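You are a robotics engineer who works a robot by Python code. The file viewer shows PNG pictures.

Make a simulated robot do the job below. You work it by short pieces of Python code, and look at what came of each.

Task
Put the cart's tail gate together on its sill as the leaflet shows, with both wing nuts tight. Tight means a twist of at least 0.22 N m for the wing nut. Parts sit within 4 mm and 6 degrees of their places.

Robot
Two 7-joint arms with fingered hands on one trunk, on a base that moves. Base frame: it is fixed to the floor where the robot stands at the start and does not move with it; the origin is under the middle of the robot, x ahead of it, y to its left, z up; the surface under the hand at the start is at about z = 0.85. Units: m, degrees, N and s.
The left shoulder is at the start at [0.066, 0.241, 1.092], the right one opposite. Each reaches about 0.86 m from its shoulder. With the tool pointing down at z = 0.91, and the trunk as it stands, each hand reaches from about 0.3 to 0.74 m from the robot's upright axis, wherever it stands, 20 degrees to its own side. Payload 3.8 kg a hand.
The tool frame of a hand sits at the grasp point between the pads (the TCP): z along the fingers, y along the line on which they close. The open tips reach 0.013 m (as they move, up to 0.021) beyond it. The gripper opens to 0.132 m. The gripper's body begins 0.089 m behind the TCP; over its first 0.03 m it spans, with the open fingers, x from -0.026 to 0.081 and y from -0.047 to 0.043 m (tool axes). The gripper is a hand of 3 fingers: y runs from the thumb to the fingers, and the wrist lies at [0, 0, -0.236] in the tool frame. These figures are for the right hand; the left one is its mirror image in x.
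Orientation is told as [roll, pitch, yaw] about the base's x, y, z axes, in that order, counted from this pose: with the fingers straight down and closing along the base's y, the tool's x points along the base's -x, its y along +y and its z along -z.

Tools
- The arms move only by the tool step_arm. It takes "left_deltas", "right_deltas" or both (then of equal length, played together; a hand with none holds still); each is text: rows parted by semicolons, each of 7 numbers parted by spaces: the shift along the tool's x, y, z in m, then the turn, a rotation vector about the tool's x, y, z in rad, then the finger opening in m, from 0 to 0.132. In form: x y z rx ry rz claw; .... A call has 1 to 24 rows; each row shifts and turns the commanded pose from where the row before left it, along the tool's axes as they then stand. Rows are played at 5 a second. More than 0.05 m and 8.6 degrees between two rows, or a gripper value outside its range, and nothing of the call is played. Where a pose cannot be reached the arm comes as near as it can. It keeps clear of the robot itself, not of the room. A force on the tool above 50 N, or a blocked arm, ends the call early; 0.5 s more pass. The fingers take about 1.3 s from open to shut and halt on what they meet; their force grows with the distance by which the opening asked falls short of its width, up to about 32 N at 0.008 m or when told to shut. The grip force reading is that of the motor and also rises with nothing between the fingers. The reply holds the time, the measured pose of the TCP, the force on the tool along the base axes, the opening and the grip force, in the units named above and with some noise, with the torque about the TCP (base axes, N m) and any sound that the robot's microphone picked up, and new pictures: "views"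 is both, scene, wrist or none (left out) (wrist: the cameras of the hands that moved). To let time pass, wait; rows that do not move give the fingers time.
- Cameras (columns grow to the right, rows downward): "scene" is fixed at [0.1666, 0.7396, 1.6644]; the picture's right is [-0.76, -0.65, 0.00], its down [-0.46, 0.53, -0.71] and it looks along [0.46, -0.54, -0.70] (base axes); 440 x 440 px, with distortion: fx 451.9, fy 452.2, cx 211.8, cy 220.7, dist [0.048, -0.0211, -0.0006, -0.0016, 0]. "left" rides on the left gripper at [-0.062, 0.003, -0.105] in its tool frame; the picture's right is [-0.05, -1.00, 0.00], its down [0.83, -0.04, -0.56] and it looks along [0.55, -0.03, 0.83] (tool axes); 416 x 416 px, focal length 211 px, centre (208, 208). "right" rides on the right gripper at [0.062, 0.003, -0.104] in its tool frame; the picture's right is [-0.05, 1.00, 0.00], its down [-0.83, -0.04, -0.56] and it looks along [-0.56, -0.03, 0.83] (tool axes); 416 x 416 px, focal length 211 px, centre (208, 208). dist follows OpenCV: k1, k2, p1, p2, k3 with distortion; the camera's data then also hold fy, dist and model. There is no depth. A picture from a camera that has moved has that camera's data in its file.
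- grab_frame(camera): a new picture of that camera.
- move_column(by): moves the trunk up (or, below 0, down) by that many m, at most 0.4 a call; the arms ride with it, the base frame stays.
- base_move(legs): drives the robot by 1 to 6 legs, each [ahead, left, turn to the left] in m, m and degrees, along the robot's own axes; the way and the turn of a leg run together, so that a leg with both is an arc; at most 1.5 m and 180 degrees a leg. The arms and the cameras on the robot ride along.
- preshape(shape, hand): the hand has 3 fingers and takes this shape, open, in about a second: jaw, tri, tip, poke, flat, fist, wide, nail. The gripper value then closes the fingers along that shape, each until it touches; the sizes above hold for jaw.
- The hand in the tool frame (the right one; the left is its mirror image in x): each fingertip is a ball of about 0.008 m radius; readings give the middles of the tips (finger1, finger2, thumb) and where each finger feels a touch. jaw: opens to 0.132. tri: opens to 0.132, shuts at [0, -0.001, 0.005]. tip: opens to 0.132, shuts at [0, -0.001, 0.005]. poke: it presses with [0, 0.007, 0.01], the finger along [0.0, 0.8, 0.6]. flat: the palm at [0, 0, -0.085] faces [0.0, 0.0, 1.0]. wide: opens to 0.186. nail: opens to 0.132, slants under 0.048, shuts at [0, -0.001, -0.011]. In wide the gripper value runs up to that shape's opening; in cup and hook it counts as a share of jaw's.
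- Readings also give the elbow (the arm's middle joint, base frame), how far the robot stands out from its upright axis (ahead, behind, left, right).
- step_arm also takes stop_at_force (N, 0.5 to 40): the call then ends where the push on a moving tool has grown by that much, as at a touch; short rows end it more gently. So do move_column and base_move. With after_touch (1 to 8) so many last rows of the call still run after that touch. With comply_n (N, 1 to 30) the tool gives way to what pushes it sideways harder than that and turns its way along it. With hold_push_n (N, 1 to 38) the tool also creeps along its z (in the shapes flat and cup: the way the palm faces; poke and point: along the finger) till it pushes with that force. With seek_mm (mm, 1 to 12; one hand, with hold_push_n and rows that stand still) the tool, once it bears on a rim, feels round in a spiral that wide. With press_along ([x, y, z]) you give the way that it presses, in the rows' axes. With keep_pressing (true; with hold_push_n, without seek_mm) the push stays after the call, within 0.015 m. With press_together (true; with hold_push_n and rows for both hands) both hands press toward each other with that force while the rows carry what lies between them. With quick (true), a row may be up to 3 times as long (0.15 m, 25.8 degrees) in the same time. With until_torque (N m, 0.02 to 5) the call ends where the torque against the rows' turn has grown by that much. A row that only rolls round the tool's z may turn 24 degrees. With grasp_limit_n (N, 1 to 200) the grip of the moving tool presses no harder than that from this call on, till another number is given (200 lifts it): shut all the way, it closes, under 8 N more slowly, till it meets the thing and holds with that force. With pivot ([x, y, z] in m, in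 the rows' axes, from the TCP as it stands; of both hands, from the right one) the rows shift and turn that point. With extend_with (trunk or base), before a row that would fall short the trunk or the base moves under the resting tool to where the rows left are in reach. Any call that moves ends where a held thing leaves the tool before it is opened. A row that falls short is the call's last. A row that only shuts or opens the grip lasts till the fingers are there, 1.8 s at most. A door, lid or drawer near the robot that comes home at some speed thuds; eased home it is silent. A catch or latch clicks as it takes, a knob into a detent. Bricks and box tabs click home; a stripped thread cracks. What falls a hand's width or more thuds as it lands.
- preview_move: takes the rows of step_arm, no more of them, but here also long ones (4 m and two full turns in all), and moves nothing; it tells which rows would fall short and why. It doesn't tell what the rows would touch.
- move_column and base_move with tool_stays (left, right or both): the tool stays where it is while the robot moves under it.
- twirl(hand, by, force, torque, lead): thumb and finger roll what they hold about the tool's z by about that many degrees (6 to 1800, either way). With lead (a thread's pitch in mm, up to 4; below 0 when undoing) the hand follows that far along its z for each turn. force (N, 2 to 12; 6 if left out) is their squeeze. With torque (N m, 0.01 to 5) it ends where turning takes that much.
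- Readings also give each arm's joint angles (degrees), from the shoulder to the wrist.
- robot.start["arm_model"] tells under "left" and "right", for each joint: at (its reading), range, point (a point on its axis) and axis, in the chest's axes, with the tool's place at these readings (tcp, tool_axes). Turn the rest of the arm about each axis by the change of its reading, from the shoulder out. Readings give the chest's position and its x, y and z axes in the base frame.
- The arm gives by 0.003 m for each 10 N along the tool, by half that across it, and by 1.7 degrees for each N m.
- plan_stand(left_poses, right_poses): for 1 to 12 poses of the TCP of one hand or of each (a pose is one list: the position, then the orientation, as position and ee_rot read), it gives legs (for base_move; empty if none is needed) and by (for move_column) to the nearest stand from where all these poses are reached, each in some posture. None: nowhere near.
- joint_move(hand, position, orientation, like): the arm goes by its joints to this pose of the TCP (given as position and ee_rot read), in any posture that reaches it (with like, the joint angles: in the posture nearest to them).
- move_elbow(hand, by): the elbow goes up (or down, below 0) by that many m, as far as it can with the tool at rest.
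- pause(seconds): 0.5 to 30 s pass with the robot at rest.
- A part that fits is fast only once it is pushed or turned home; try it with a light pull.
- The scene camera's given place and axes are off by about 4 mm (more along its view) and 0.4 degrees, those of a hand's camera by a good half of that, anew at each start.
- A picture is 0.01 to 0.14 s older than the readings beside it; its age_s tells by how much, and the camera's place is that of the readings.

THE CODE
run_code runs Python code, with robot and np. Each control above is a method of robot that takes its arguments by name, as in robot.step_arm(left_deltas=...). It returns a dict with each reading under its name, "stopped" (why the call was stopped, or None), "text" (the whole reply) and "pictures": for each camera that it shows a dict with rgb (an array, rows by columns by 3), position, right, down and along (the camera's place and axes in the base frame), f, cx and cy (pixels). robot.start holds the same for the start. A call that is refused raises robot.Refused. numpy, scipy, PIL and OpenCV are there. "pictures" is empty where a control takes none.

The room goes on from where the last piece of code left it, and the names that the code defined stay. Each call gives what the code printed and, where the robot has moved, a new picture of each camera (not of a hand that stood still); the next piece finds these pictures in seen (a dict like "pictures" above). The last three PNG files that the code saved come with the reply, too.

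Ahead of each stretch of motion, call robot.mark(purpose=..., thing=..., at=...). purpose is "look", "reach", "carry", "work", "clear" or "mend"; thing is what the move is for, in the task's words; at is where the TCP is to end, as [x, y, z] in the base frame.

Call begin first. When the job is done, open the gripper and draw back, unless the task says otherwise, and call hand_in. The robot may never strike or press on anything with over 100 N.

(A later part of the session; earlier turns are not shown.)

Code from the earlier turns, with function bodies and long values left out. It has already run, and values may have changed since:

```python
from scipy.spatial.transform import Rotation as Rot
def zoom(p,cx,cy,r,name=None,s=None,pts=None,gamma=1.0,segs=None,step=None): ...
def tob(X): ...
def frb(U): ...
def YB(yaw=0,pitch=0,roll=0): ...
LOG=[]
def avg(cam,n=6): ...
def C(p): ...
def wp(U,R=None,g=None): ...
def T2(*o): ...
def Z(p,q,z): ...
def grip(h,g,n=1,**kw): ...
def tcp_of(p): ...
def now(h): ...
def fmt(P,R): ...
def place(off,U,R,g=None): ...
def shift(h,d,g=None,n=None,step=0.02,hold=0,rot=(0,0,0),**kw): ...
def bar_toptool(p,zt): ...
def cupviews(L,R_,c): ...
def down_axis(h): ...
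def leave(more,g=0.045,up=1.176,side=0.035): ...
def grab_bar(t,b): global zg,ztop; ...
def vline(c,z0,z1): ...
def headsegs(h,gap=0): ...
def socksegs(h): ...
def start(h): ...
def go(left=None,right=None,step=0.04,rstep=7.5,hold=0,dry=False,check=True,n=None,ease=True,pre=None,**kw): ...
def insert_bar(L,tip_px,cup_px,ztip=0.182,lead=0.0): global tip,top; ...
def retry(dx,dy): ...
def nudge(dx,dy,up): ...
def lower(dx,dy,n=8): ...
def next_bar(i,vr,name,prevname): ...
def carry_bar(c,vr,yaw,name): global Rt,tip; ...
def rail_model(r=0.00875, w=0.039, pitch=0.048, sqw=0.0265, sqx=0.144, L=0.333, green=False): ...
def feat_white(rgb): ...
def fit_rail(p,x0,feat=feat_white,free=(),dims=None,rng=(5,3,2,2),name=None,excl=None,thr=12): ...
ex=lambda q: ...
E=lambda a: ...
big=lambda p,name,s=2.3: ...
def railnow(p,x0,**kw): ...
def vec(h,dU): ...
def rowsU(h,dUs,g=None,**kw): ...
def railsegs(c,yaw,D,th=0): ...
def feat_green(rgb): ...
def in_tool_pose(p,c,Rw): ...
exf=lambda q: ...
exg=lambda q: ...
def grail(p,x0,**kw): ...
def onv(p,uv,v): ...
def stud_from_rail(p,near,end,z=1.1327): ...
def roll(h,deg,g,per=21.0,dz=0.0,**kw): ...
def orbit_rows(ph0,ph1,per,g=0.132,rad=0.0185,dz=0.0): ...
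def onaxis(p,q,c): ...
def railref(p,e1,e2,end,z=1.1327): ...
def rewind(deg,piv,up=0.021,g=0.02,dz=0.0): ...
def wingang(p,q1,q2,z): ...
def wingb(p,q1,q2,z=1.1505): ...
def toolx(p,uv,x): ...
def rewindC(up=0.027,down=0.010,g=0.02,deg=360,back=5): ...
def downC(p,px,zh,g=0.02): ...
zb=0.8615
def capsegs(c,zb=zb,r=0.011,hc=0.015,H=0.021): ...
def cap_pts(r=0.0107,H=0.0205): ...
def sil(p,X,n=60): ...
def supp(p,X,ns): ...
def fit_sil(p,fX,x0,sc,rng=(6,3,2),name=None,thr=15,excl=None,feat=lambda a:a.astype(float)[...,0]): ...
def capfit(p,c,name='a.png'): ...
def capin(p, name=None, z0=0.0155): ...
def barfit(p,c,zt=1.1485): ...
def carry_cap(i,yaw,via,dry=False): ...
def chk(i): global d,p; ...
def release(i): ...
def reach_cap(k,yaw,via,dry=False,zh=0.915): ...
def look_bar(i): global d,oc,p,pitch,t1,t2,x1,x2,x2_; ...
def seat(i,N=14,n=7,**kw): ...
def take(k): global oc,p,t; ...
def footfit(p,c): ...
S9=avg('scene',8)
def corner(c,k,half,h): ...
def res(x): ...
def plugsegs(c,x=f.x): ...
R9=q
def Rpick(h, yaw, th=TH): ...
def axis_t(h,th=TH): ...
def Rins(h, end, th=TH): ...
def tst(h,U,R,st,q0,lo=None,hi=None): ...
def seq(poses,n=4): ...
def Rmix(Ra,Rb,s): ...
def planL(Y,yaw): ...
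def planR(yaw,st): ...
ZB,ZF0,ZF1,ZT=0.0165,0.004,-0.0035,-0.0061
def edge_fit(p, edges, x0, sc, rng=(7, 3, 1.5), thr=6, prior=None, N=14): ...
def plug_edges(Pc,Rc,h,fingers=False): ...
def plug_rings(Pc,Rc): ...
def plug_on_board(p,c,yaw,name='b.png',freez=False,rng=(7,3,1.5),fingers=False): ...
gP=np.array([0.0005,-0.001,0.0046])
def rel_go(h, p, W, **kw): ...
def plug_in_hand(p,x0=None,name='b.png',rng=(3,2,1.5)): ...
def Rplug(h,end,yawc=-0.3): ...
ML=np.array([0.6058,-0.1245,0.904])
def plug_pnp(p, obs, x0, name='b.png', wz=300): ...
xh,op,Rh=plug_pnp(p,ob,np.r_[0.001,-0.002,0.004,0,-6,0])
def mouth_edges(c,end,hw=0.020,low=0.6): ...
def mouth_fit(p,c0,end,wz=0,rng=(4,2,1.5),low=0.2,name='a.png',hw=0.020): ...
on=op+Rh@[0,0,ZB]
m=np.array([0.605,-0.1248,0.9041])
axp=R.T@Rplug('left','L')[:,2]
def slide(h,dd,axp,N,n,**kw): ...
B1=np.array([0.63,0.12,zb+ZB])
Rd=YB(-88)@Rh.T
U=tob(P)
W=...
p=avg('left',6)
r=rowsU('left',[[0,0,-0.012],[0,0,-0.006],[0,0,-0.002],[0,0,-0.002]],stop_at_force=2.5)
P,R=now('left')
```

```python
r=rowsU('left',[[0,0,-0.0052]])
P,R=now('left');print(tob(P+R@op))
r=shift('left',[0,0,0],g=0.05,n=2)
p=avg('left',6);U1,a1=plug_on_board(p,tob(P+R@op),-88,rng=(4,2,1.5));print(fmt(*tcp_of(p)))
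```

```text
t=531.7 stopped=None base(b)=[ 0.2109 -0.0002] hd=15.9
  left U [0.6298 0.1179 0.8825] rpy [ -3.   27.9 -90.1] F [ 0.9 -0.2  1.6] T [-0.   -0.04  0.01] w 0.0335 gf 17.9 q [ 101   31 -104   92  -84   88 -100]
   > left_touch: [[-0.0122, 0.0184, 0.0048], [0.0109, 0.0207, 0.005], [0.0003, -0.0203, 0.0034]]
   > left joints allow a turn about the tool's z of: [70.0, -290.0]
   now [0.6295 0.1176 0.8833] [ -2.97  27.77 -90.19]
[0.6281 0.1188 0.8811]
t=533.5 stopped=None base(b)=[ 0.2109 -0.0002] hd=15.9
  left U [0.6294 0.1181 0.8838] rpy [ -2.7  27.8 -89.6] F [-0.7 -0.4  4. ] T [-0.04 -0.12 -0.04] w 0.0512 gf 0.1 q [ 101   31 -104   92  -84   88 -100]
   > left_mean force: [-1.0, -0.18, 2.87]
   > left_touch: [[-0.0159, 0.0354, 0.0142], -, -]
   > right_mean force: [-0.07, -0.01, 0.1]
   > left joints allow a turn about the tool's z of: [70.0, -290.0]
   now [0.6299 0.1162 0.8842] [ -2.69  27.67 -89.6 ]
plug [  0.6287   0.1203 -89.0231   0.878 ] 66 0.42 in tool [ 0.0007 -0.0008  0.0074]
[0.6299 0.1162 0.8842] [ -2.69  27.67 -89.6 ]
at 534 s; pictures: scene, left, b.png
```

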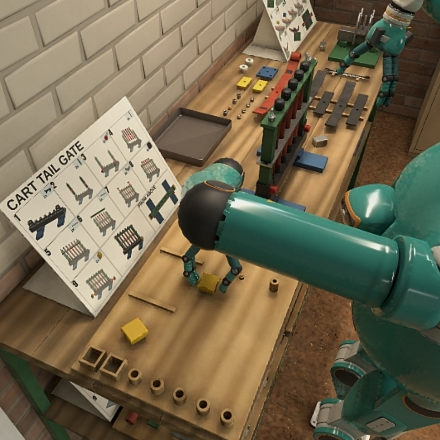

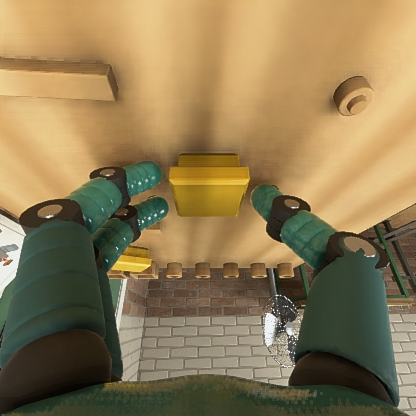

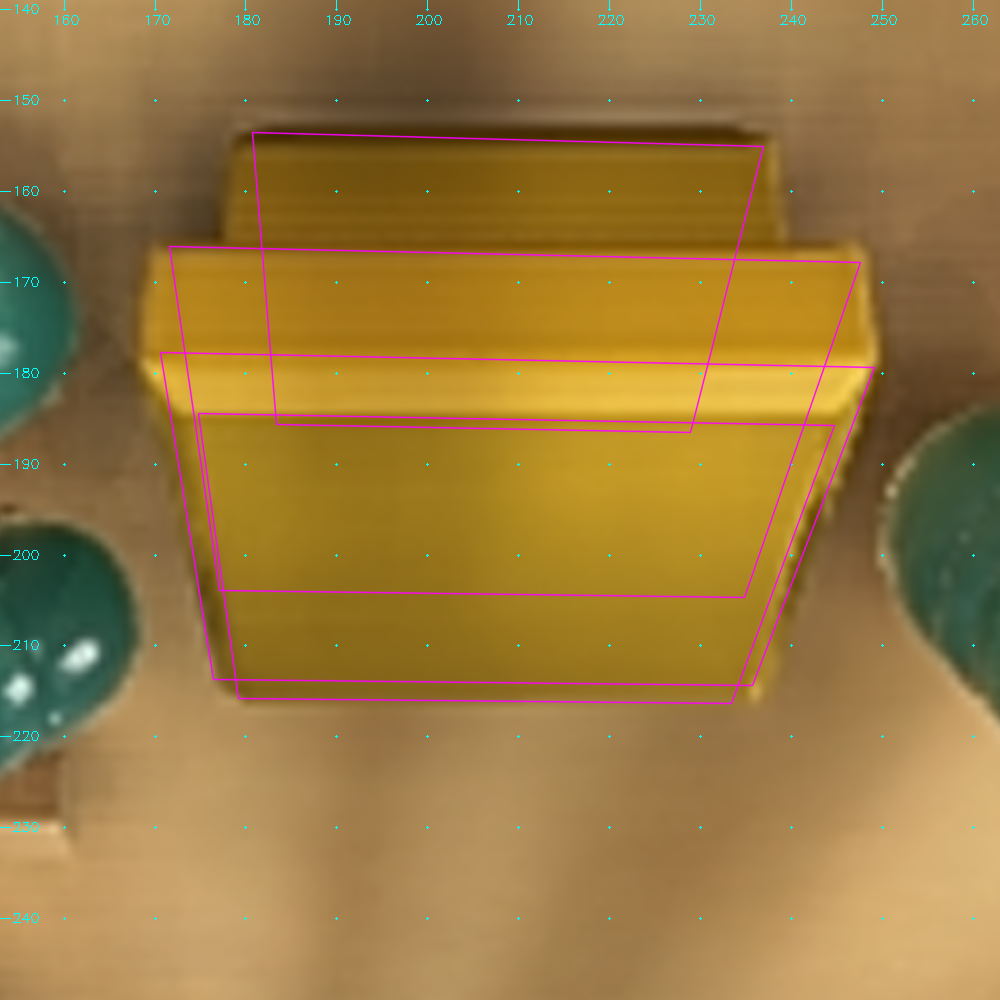

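```python
U1,a1=plug_on_board(p,U1+[0.0005,-0.0003,0],-91,rng=(2.5,1.5,1.2),freez=True);U1,a1=plug_on_board(p,U1,a1,rng=(1.5,1.2))
TH=12;Rp=Rpick('left',a1,TH)
r=rel_go('left',p,[place(gP,U1+[0,0,0.003],Rp,0.05)],step=0.02)
p=avg('left',6);U1,a1=plug_on_board(p,U1,a1,rng=(4,2,1.5),freez=True);U1,a1=plug_on_board(p,U1,a1,rng=(1.5,1.2));P,R=tcp_of(p);print('plug - pinch',(U1-tob(P+R@gP)).round(4),fmt(P,R),r['left_fingertips'])
```

```text
plug [  0.6287   0.1192 -88.547    0.8787] 60 0.33 in tool [ 0.0001 -0.0008  0.0063]
plug [  0.6288   0.1199 -88.8115   0.878 ] 68 0.46 in tool [ 0.0004 -0.0007  0.0072]
t=535.4 stopped=None base(b)=[ 0.2109 -0.0002] hd=15.9
  left U [0.6297 0.1199 0.8831] rpy [  0.   12.1 -88.9] F [ 0.2 -0.4  0. ] T [ 0.03 -0.01  0.01] w 0.05 gf 0.1 q [  99   44 -100  103  -88   76 -100]
   > left joints allow a turn about the tool's z of: [70.0, -270.0]
   now left [0.6299 0.1204 0.8818] [  0.04  11.98 -88.92] err mm [ 0.1  1.9 -3.6]
plug [  0.6286   0.1193 -87.0847   0.8775] 79 0.15 in tool [-0.002  -0.0014  0.0041]
plug [  0.6286   0.1189 -87.012    0.878 ] 82 0.22 in tool [-0.0022 -0.0013  0.0034]
plug - pinch [-0.0003 -0.0029  0.0006] [0.6299 0.1204 0.8818] [  0.04  11.98 -88.92] [[-0.0122, 0.0332, 0.0042], [0.0116, 0.0324, 0.0045], [-0.0004, -0.0344, 0.0032]]
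at 535 s; pictures: scene, left, b.png
```

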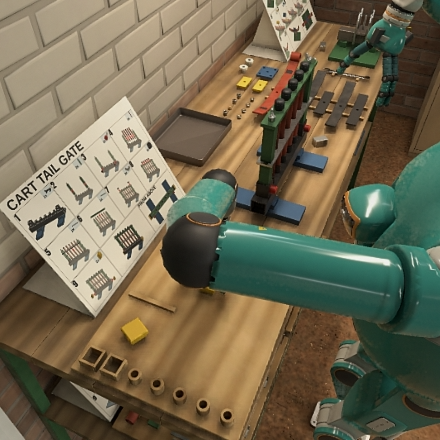

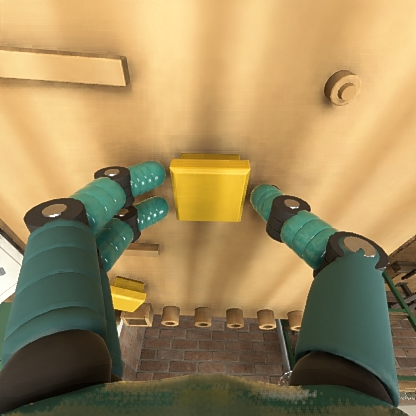

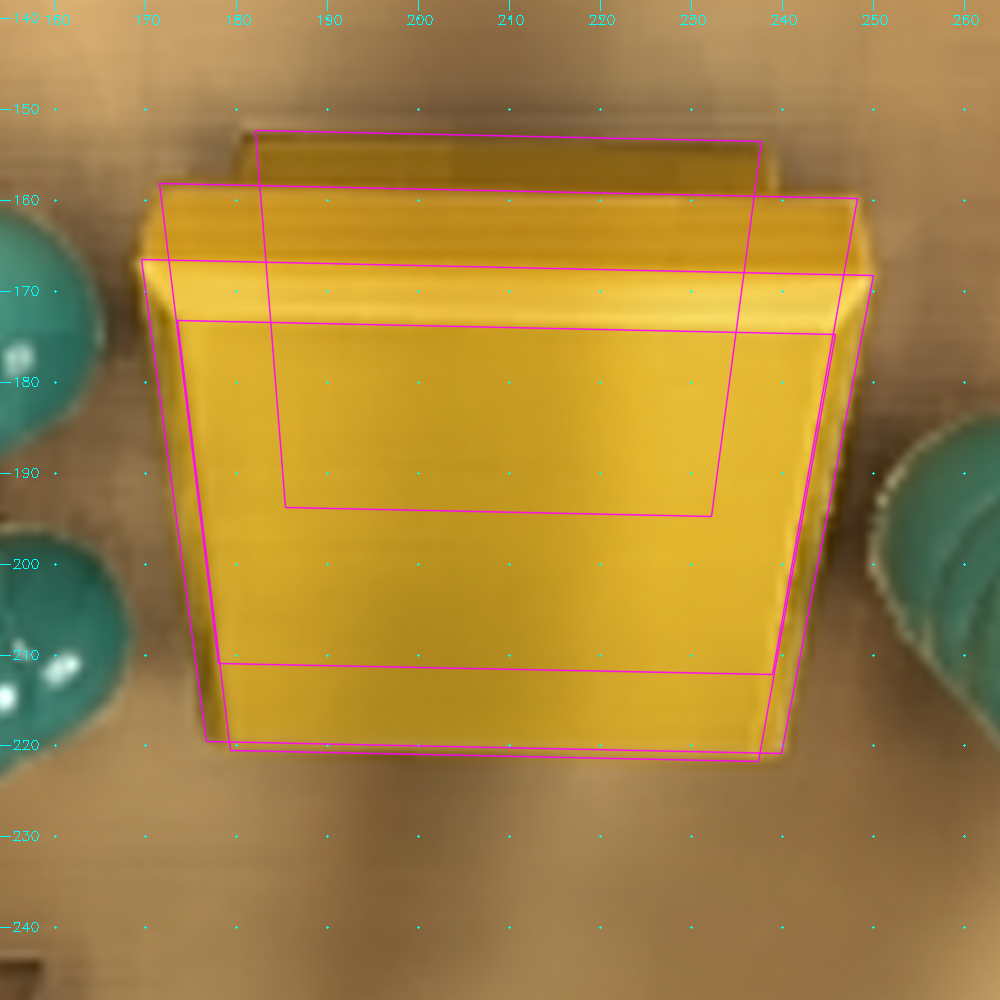

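```python
Rp=Rpick('left',a1,TH)
r=rel_go('left',p,[place(gP,[U1[0],U1[1]+0.0003,tob(P+R@gP)[2]+0.0019],Rp,0.05)],step=0.02)
p=avg('left',6);U1,a1=plug_on_board(p,U1,a1,rng=(3,2,1.5),freez=True);P,R=tcp_of(p);print('plug - pinch',(U1-tob(P+R@gP)).round(4),fmt(P,R))
```

```text
t=535.9 stopped=None base(b)=[ 0.2109 -0.0002] hd=15.9
  left U [0.6288 0.1182 0.8847] rpy [ -0.1  12.1 -87.2] F [-0.3  0.3 -0.4] T [-0.    0.02 -0.02] w 0.05 gf 0.1 q [  99   43 -100  103  -88   76  -98]
   > left joints allow a turn about the tool's z of: [70.0, -270.0]
   now left [0.63   0.1174 0.8833] [  0.04  12.08 -87.16] err mm [ 0.3 -0.5 -0.5]
plug [  0.6293   0.1192 -86.7112   0.8772] 81 0.29 in tool [ 0.0005 -0.0007  0.0064]
plug - pinch [ 0.0003  0.0004 -0.0017] [0.63   0.1174 0.8833] [  0.04  12.08 -87.16]
at 536 s; pictures: scene, b.png
```

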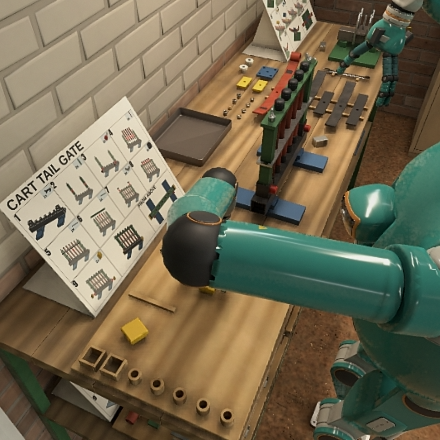

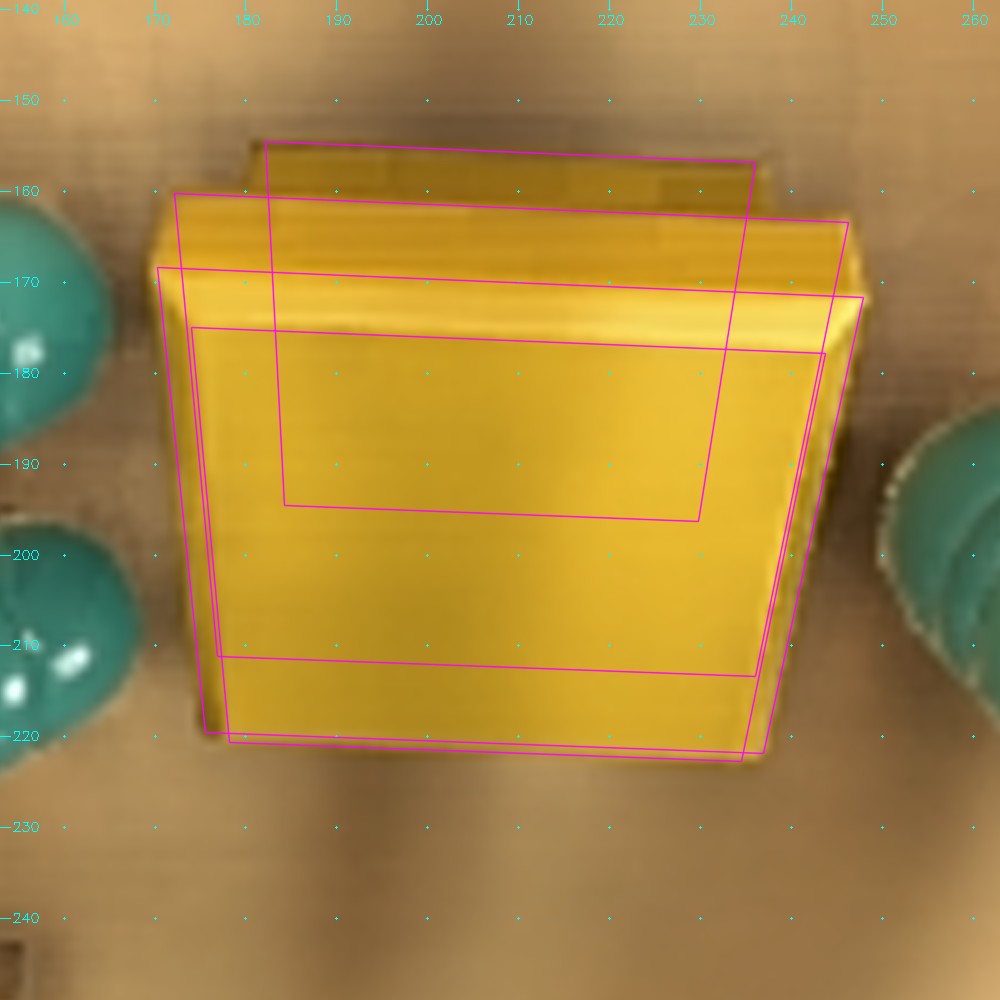

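```python
r=grip('left',0.0,grasp_limit_n=13)
p=avg('left',6);zoom(p,210,187,46,'b.png',gamma=0.8);print(fmt(*tcp_of(p)))
```

```text
t=537.0 stopped=None base(b)=[ 0.2109 -0.0002] hd=15.9
  left U [0.6289 0.1184 0.8844] rpy [ -0.1  12.1 -87.2] F [-0.8  0.2 -0.5] T [0.02 0.03 0.02] w 0.0368 gf 13.4 q [  99   43 -100  103  -88   76  -98]
   > left_mean force: [0.37, 0.15, 0.38]
   > left_touch: [[-0.0119, 0.0201, 0.0051], [0.0115, 0.0198, 0.0046], [0.0006, -0.0196, 0.0041]]
   > right_mean force: [-0.15, -0.04, 0.03]
   > left joints allow a turn about the tool's z of: [70.0, -270.0]
   tips [[-0.0117, 0.0265, 0.0044], [0.0125, 0.0256, 0.0049], [0.0008, -0.0271, 0.0044]]
[0.6301 0.1175 0.883 ] [  0.01  12.07 -87.18]
at 537 s; pictures: scene, left, b.png
```

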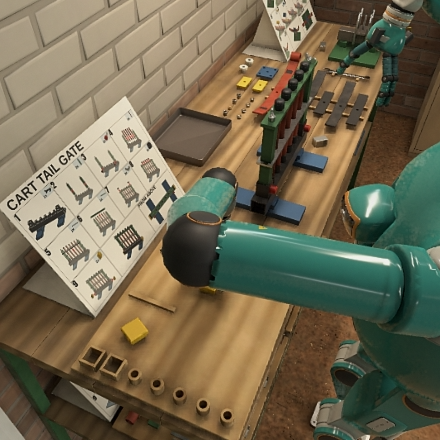

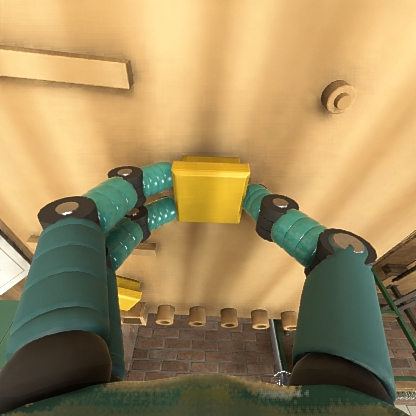

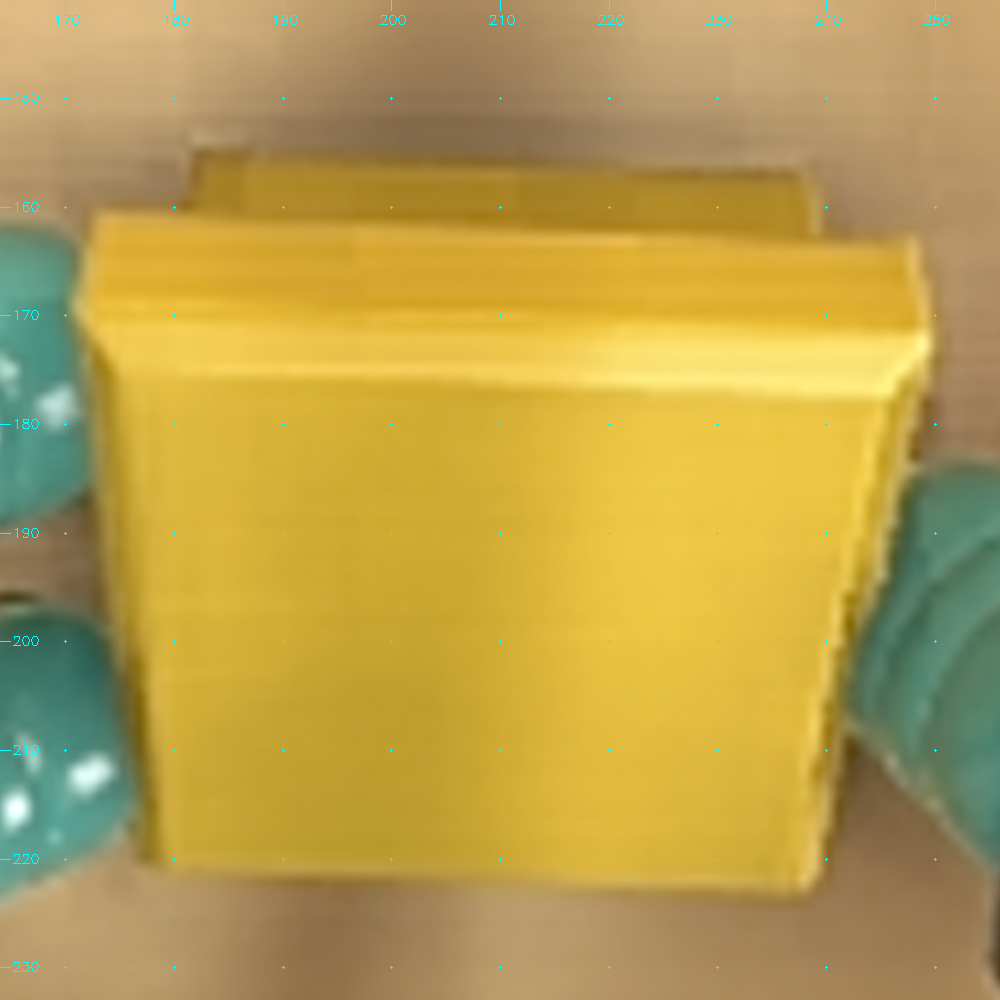

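```python
U1,a1=plug_on_board(p,U1+[-0.0007,0,0],a1,rng=(2,1.5),freez=True);P,R=tcp_of(p);op=R.T@(frb(U1)-P);Rh=R.T@YB(a1);on=op+Rh@[0,0,ZB];print(op,np.degrees(Rot.from_matrix(Rh).as_rotvec()))
Rt=Rplug('left','L')@Rh.T;U=tob(P)
W=[wp(U+[0,-0.004,0.035],R,0),place(op,[0.62,0.05,0.955],Rmix(R,Rt,0.45),0),place(op,[0.608,-0.04,0.93],Rmix(R,Rt,0.92),0),place(on,m+[0,0.022,0.002],Rt,0)]
go(left=W,step=0.04,dry=True)
robot.mark(purpose='carry',thing='yellow end plug into the left end of the sill',at=[float(a) for a in frb(ML)])
r=go(left=W,step=0.04);print(tob(r['left_elbow']))
p=avg('left',8);L112=p;P,R=tcp_of(p);m1=mouth_fit(p,m,'L',rng=(4,2,1.5),low=-0.3);zoom(C(p),210,187,46,'b.png',gamma=0.8,segs=plug_rings(P+R@op,R@Rh));big(p,'c.png')
print('nose',tob(P+R@on).round(4),'rot err',np.degrees(Rot.from_matrix(Rplug('left','L').T@R@Rh).as_rotvec()).round(1))
```

```text
plug [  0.6285   0.119  -85.9616   0.8775] 75 0.28 in tool [ 0.0004 -0.0015  0.0057]
[ 0.0004 -0.0015  0.0057] [  0.1408 -12.0658  -1.2168]
15 rows; preview: every row is in reach
t=540.5 stopped=None base(b)=[ 0.2109 -0.0002] hd=15.9
  left U [ 0.607  -0.0789  0.9095] rpy [  5.6 -78.  -95.7] F [-0.6  0.3 -0.2] T [-0.01  0.   -0.03] w 0.0363 gf 12.5 q [  43   40  -54   99  -58   32 -165]
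   > left_touch: [[-0.0118, 0.0202, 0.0048], [0.0113, 0.0204, 0.0049], [-0.0004, -0.0206, 0.0044]]
   > left joints allow a turn about the tool's z of: [10.0, -360.0]
   now left [ 0.6065 -0.0811  0.9105] [  5.61 -78.15 -95.68] err mm [-0.1 -0.3  2.8]
[0.433  0.3961 0.9861]
mouth [ 0.6057 -0.1261  0.9048] 84 0.11
nose [ 0.6049 -0.1031  0.909 ] rot err [-0.1 -0.3 -0.1]
at 541 s; pictures: scene, left, a.png, b.png, c.png
```

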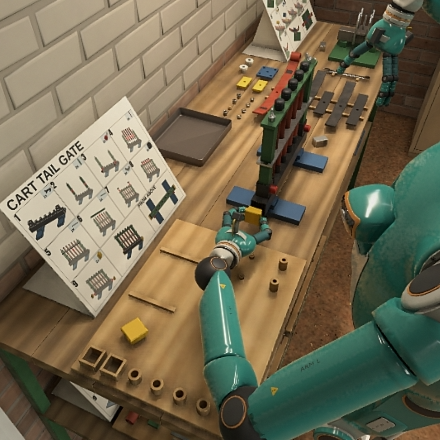

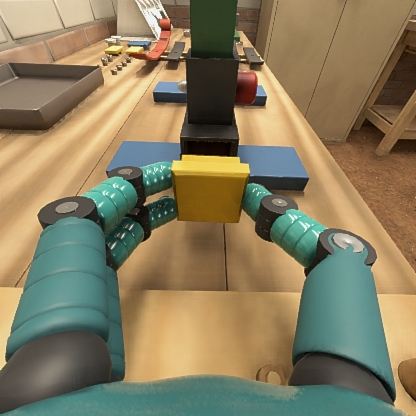

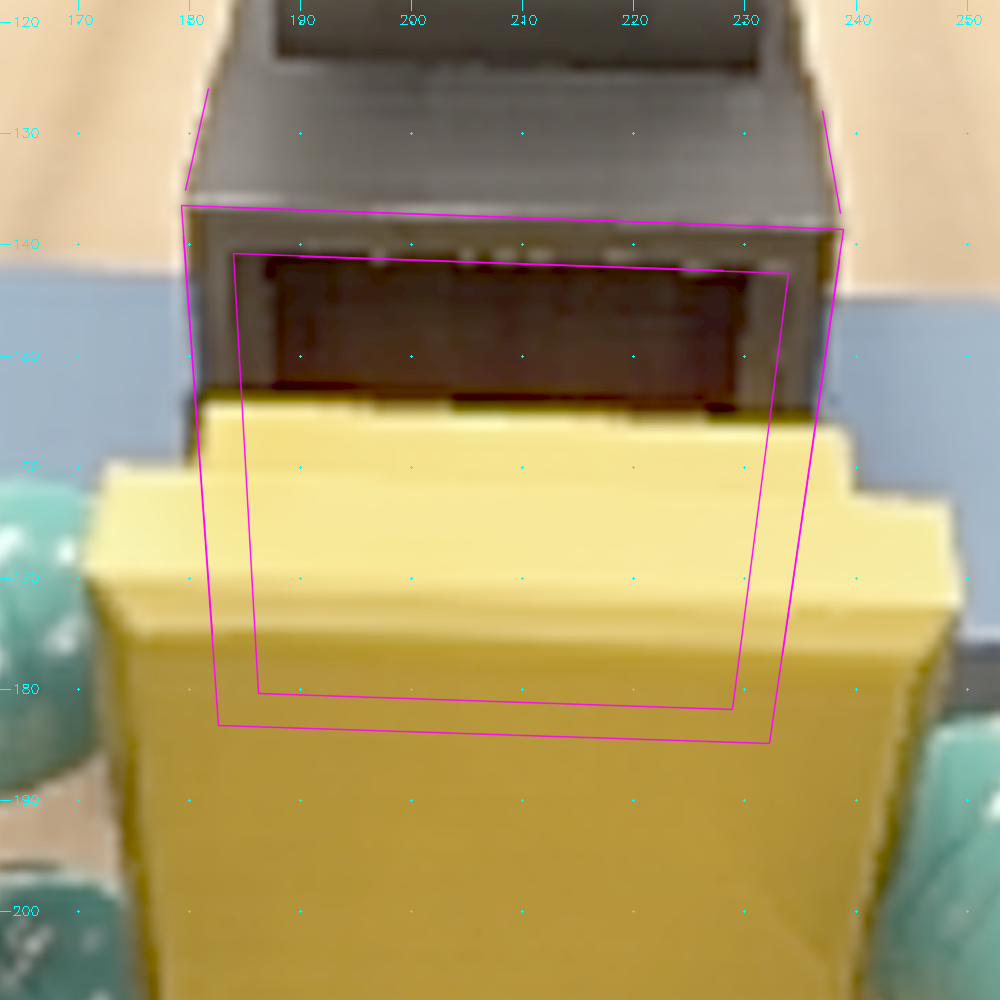

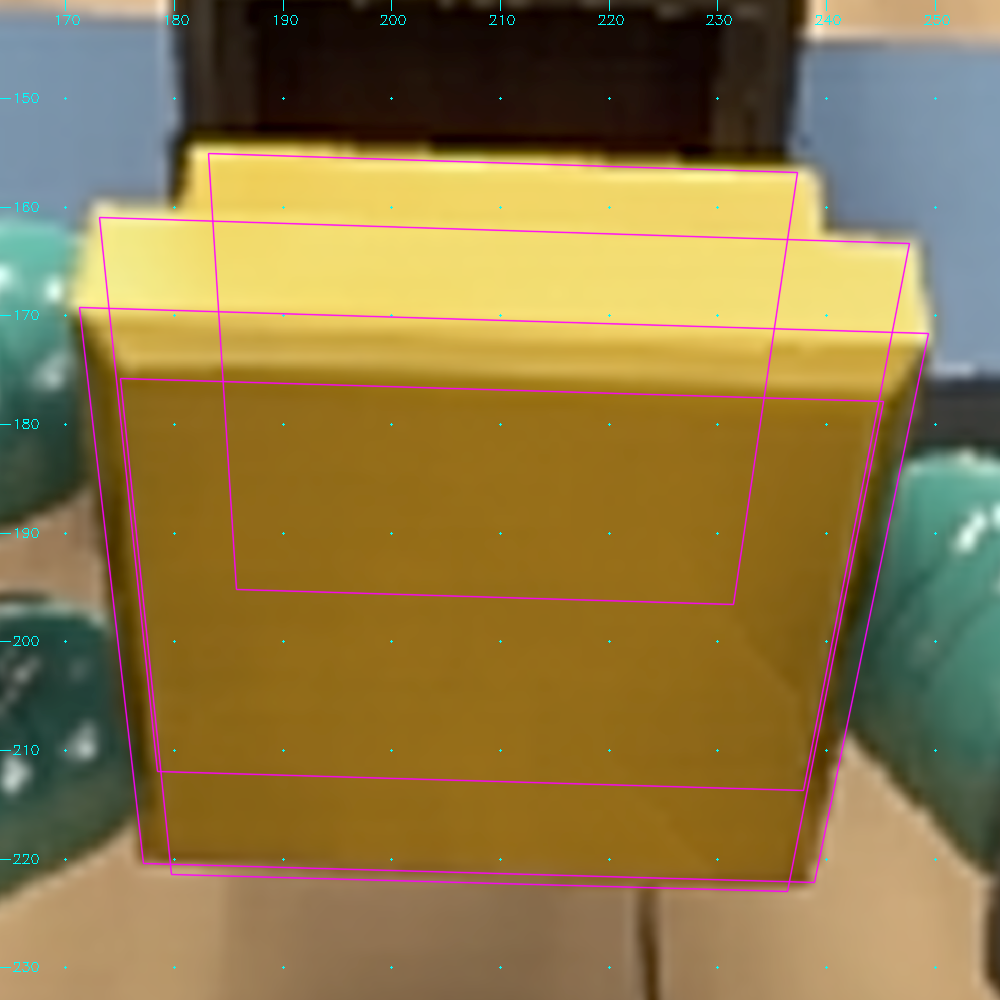

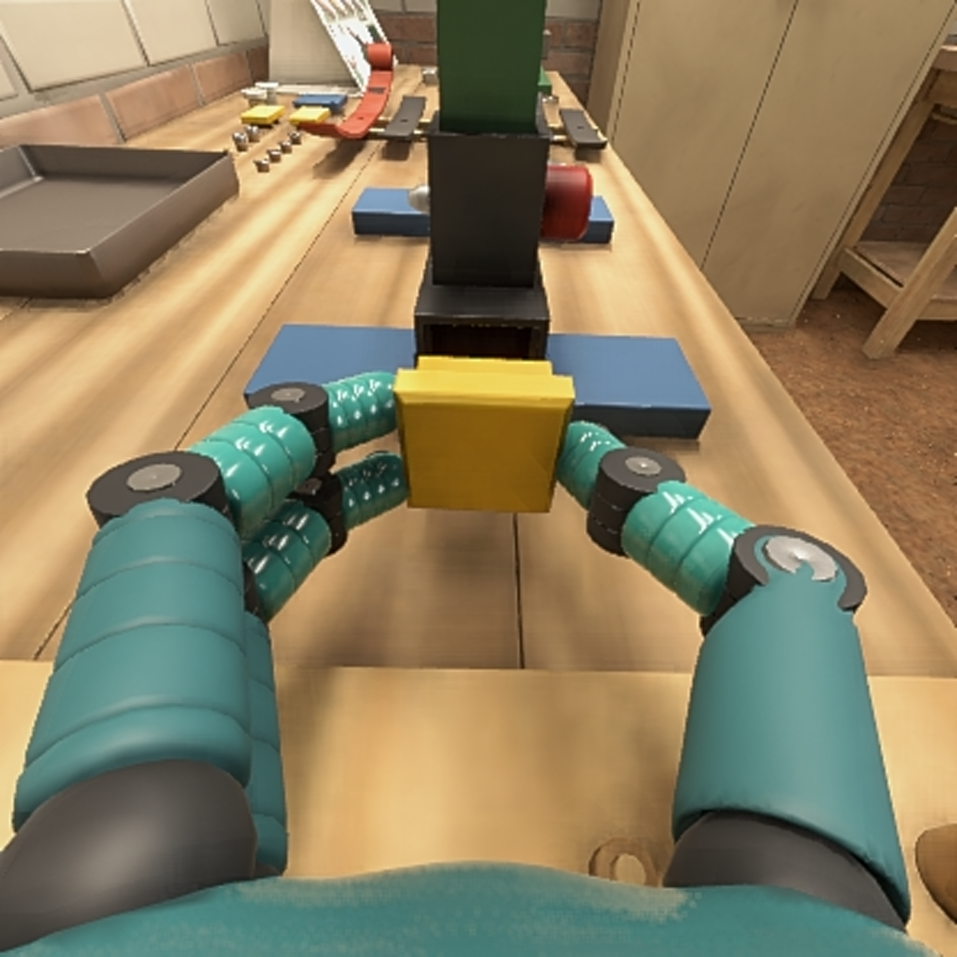

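```python
op=op+[-0.0003,0,0];on=op+Rh@[0,0,ZB]
r=rel_go('left',p,[place(on,m1+[0,0.004,0],Rt,0)],step=0.012);print(tob(r['left_elbow']))
p=avg('left',8);L113=p;P,R=tcp_of(p);m1=mouth_fit(p,m1,'L',rng=(3,2,1.5),low=-0.6)
print('nose',tob(P+R@on).round(4),'rot err',np.degrees(Rot.from_matrix(Rplug('left','L').T@R@Rh).as_rotvec()).round(1))
```

```text
t=541.6 stopped=None base(b)=[ 0.2109 -0.0002] hd=15.9
  left U [ 0.6066 -0.1001  0.9056] rpy [  4.5 -77.7 -94.8] F [ 0.3  0.1 -0.1] T [ 0.03  0.01 -0.02] w 0.0363 gf 12.6 q [  42   35  -53   97  -64   33 -162]
   > left_touch: [[-0.0122, 0.0196, 0.0047], [0.0122, 0.0201, 0.005], [-0.0002, -0.0199, 0.0042]]
   > left joints allow a turn about the tool's z of: [10.0, -360.0]
   now left [ 0.6064 -0.1016  0.9062] [  4.62 -77.81 -94.88] err mm [-0.8 -1.5  0.1]
[0.4328 0.3732 0.9738]
mouth [ 0.6047 -0.1256  0.905 ] 72 0.11
nose [ 0.6048 -0.1236  0.9049] rot err [ 0.1  0.1 -0.2]
at 542 s; pictures: scene, left, a.png
```

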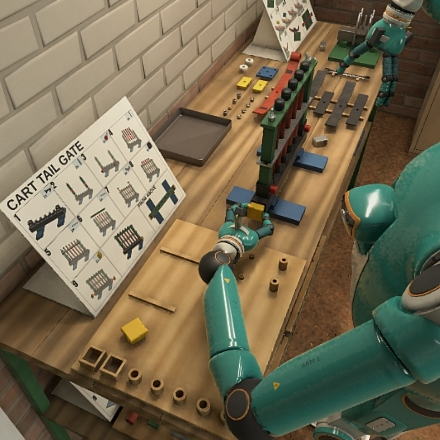

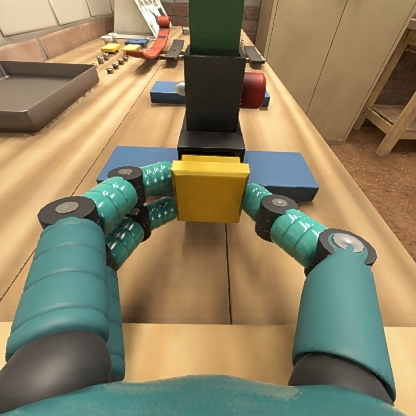

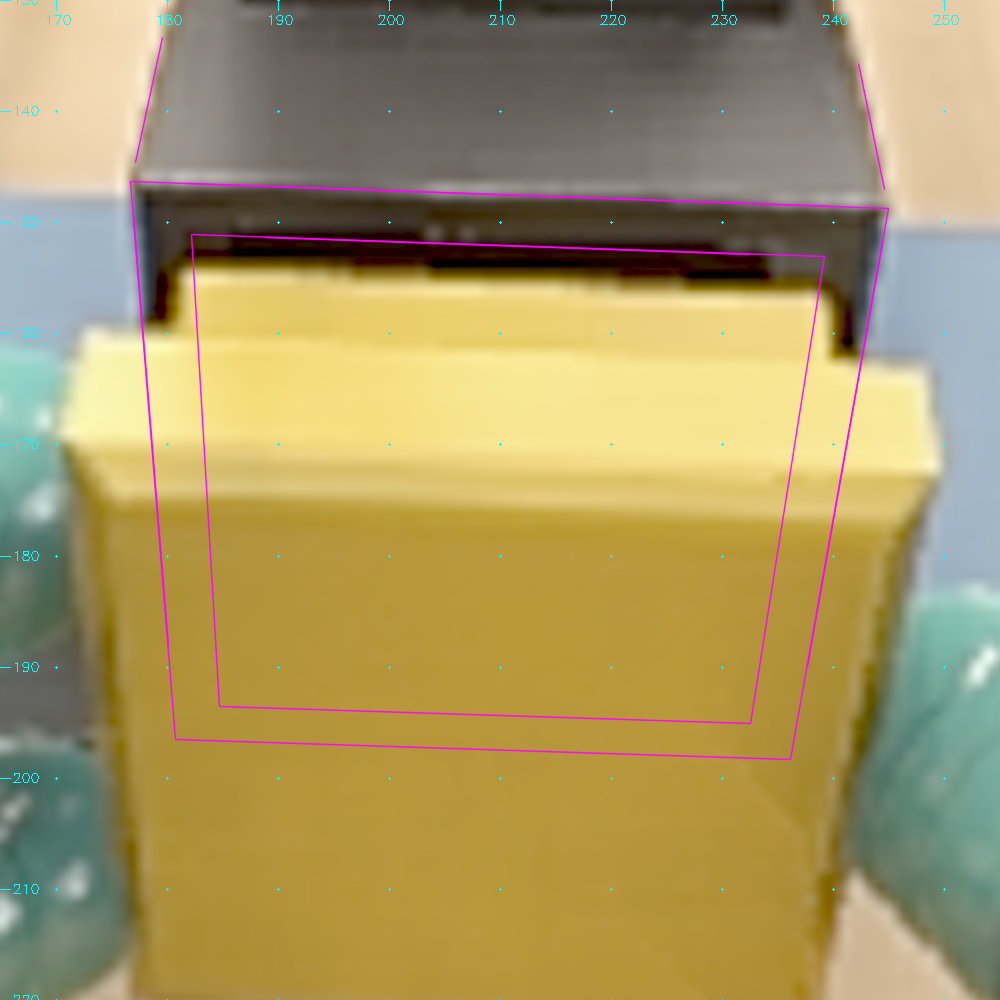

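```python
robot.mark(purpose='work',thing='push yellow end plug into the left end of the sill',at=[float(a) for a in frb(ML+[0,0.009,0.001])])
axp=R.T@Rplug('left','L')[:,2]
r=slide('left',R.T@frb([-0.0003,0,0]),axp,6,6)
p=avg('left',6);zoom(p,210,170,55,'b.png',gamma=0.6);P,R=tcp_of(p);print('nose',tob(P+R@on).round(4))
```

```text
t=543.1 stopped=None base(b)=[ 0.2109 -0.0002] hd=15.9
  left U [ 0.6066 -0.1137  0.9047] rpy [  4.6 -77.7 -95.1] F [-0.9  1.6 -0.3] T [0.02 0.03 0.03] w 0.0363 gf 13.5 q [  43   34  -54   96  -65   32 -160]
   > left_mean force: [0.19, 0.1, -0.23]
   > left_touch: [[-0.0121, 0.0194, 0.005], [0.0108, 0.0201, 0.0056], [-0.0005, -0.0204, 0.0043]]
   > right_mean force: [0.05, -0.07, -0.1]
   > left joints allow a turn about the tool's z of: [10.0, -360.0]
nose [ 0.6058 -0.1364  0.9032]
at 543 s; pictures: scene, left, b.png
```

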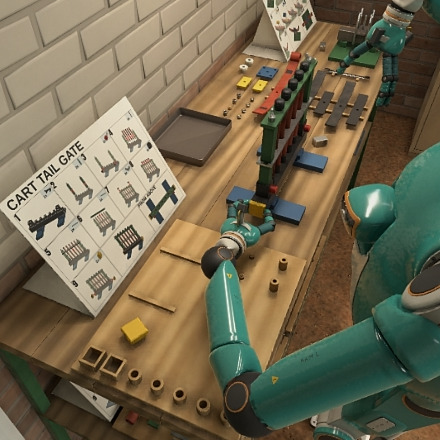

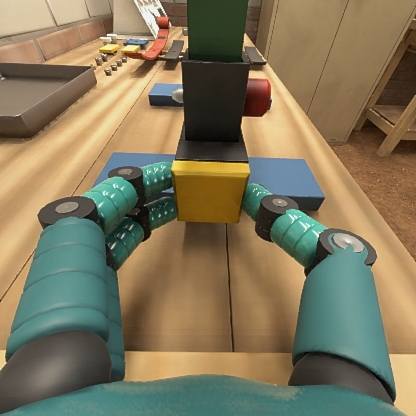

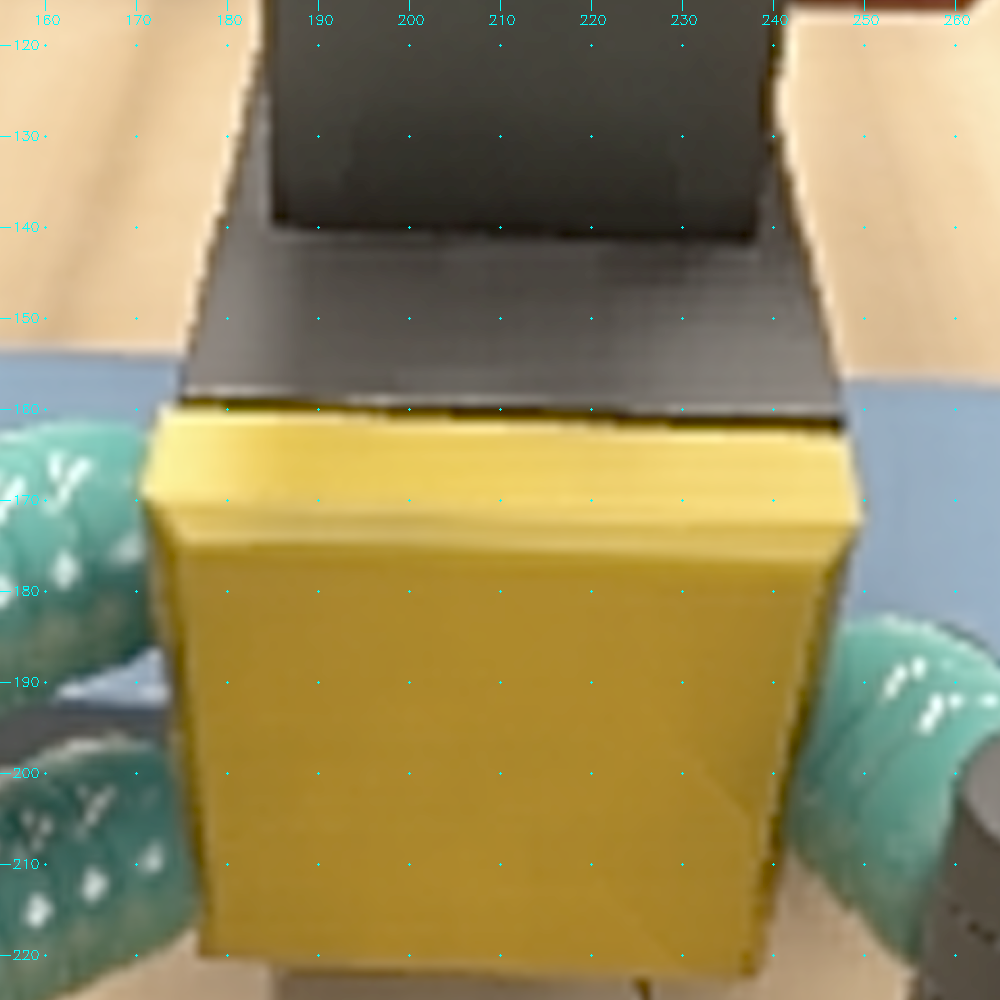

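```python
r=slide('left',[0,0,0],axp,15,5)
p=avg('left',6);zoom(p,210,170,55,'b.png',gamma=0.6);P,R=tcp_of(p);print('nose',tob(P+R@on).round(4))
```

```text
t=544.5 stopped=None base(b)=[ 0.2109 -0.0002] hd=15.9
  left U [ 0.6069 -0.1175  0.9043] rpy [  4.3 -77.5 -94.6] F [-2.2 15.2  3.2] T [ 0.05  0.02 -0.1 ] w 0.0372 gf 12.7 q [  44   33  -54   96  -66   32 -160]
   > left_mean force: [-4.61, 9.82, 1.53]
   > left_touch: [[-0.0109, 0.0205, 0.003], [0.0113, 0.0194, 0.0044], [-0.0006, -0.0211, 0.0029]]
   > right_mean force: [-0.02, 0.13, 0.15]
   > left joints allow a turn about the tool's z of: [20.0, -360.0]
   > heard: snap
nose [ 0.6049 -0.1399  0.9038]
at 544 s; pictures: scene, left, b.png
```

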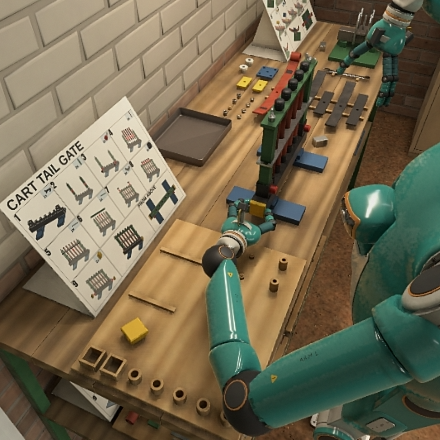

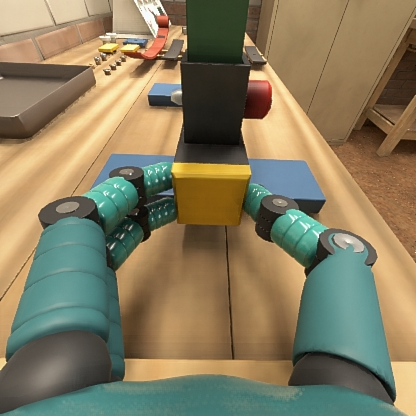

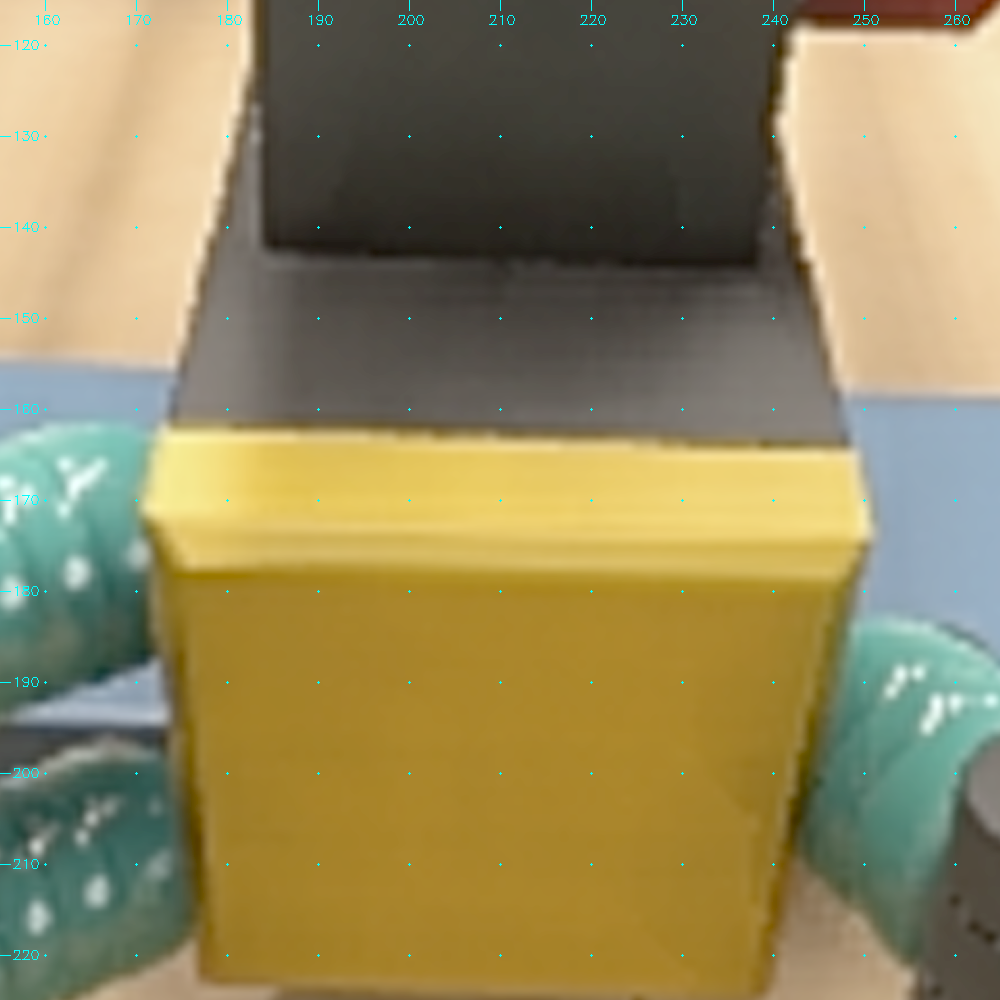

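```python
robot.mark(purpose='clear',thing='yellow end plug, left end',at=[float(a) for a in frb([0.606,-0.07,0.915])])
r=rowsU('left',[[0,0.003,0],[0,0.002,0],[0,0.012,0.001],[0,0.025,0.006]],g=0.055)
p=avg('left',6);L114=p;zoom(p,210,150,60,'a.png',gamma=0.6)
zoom(R9,110,110,110,'b.png',gamma=0.8);S10=avg('scene',8);zoom(S10,345,110,45,'c.png',gamma=0.8)
print(max(tob([*l['robot x, y, heading'][:2],0])[1] for l in LOG))
```

```text
t=545.7 stopped=None base(b)=[ 0.2109 -0.0002] hd=15.9
  left U [ 0.6067 -0.0809  0.9105] rpy [  4.6 -77.6 -94.9] F [-0.3  0.3 -0.3] T [0.01 0.04 0.01] w 0.0545 gf 0.1 q [  41   38  -51  100  -63   35 -161]
   > left joints allow a turn about the tool's z of: [10.0, -360.0]
   now [ 0.6059 -0.0819  0.9131] [  4.75 -77.68 -95.04]
0.10891609335468443
at 546 s; pictures: scene, right, left, a.png, b.png, c.png
```

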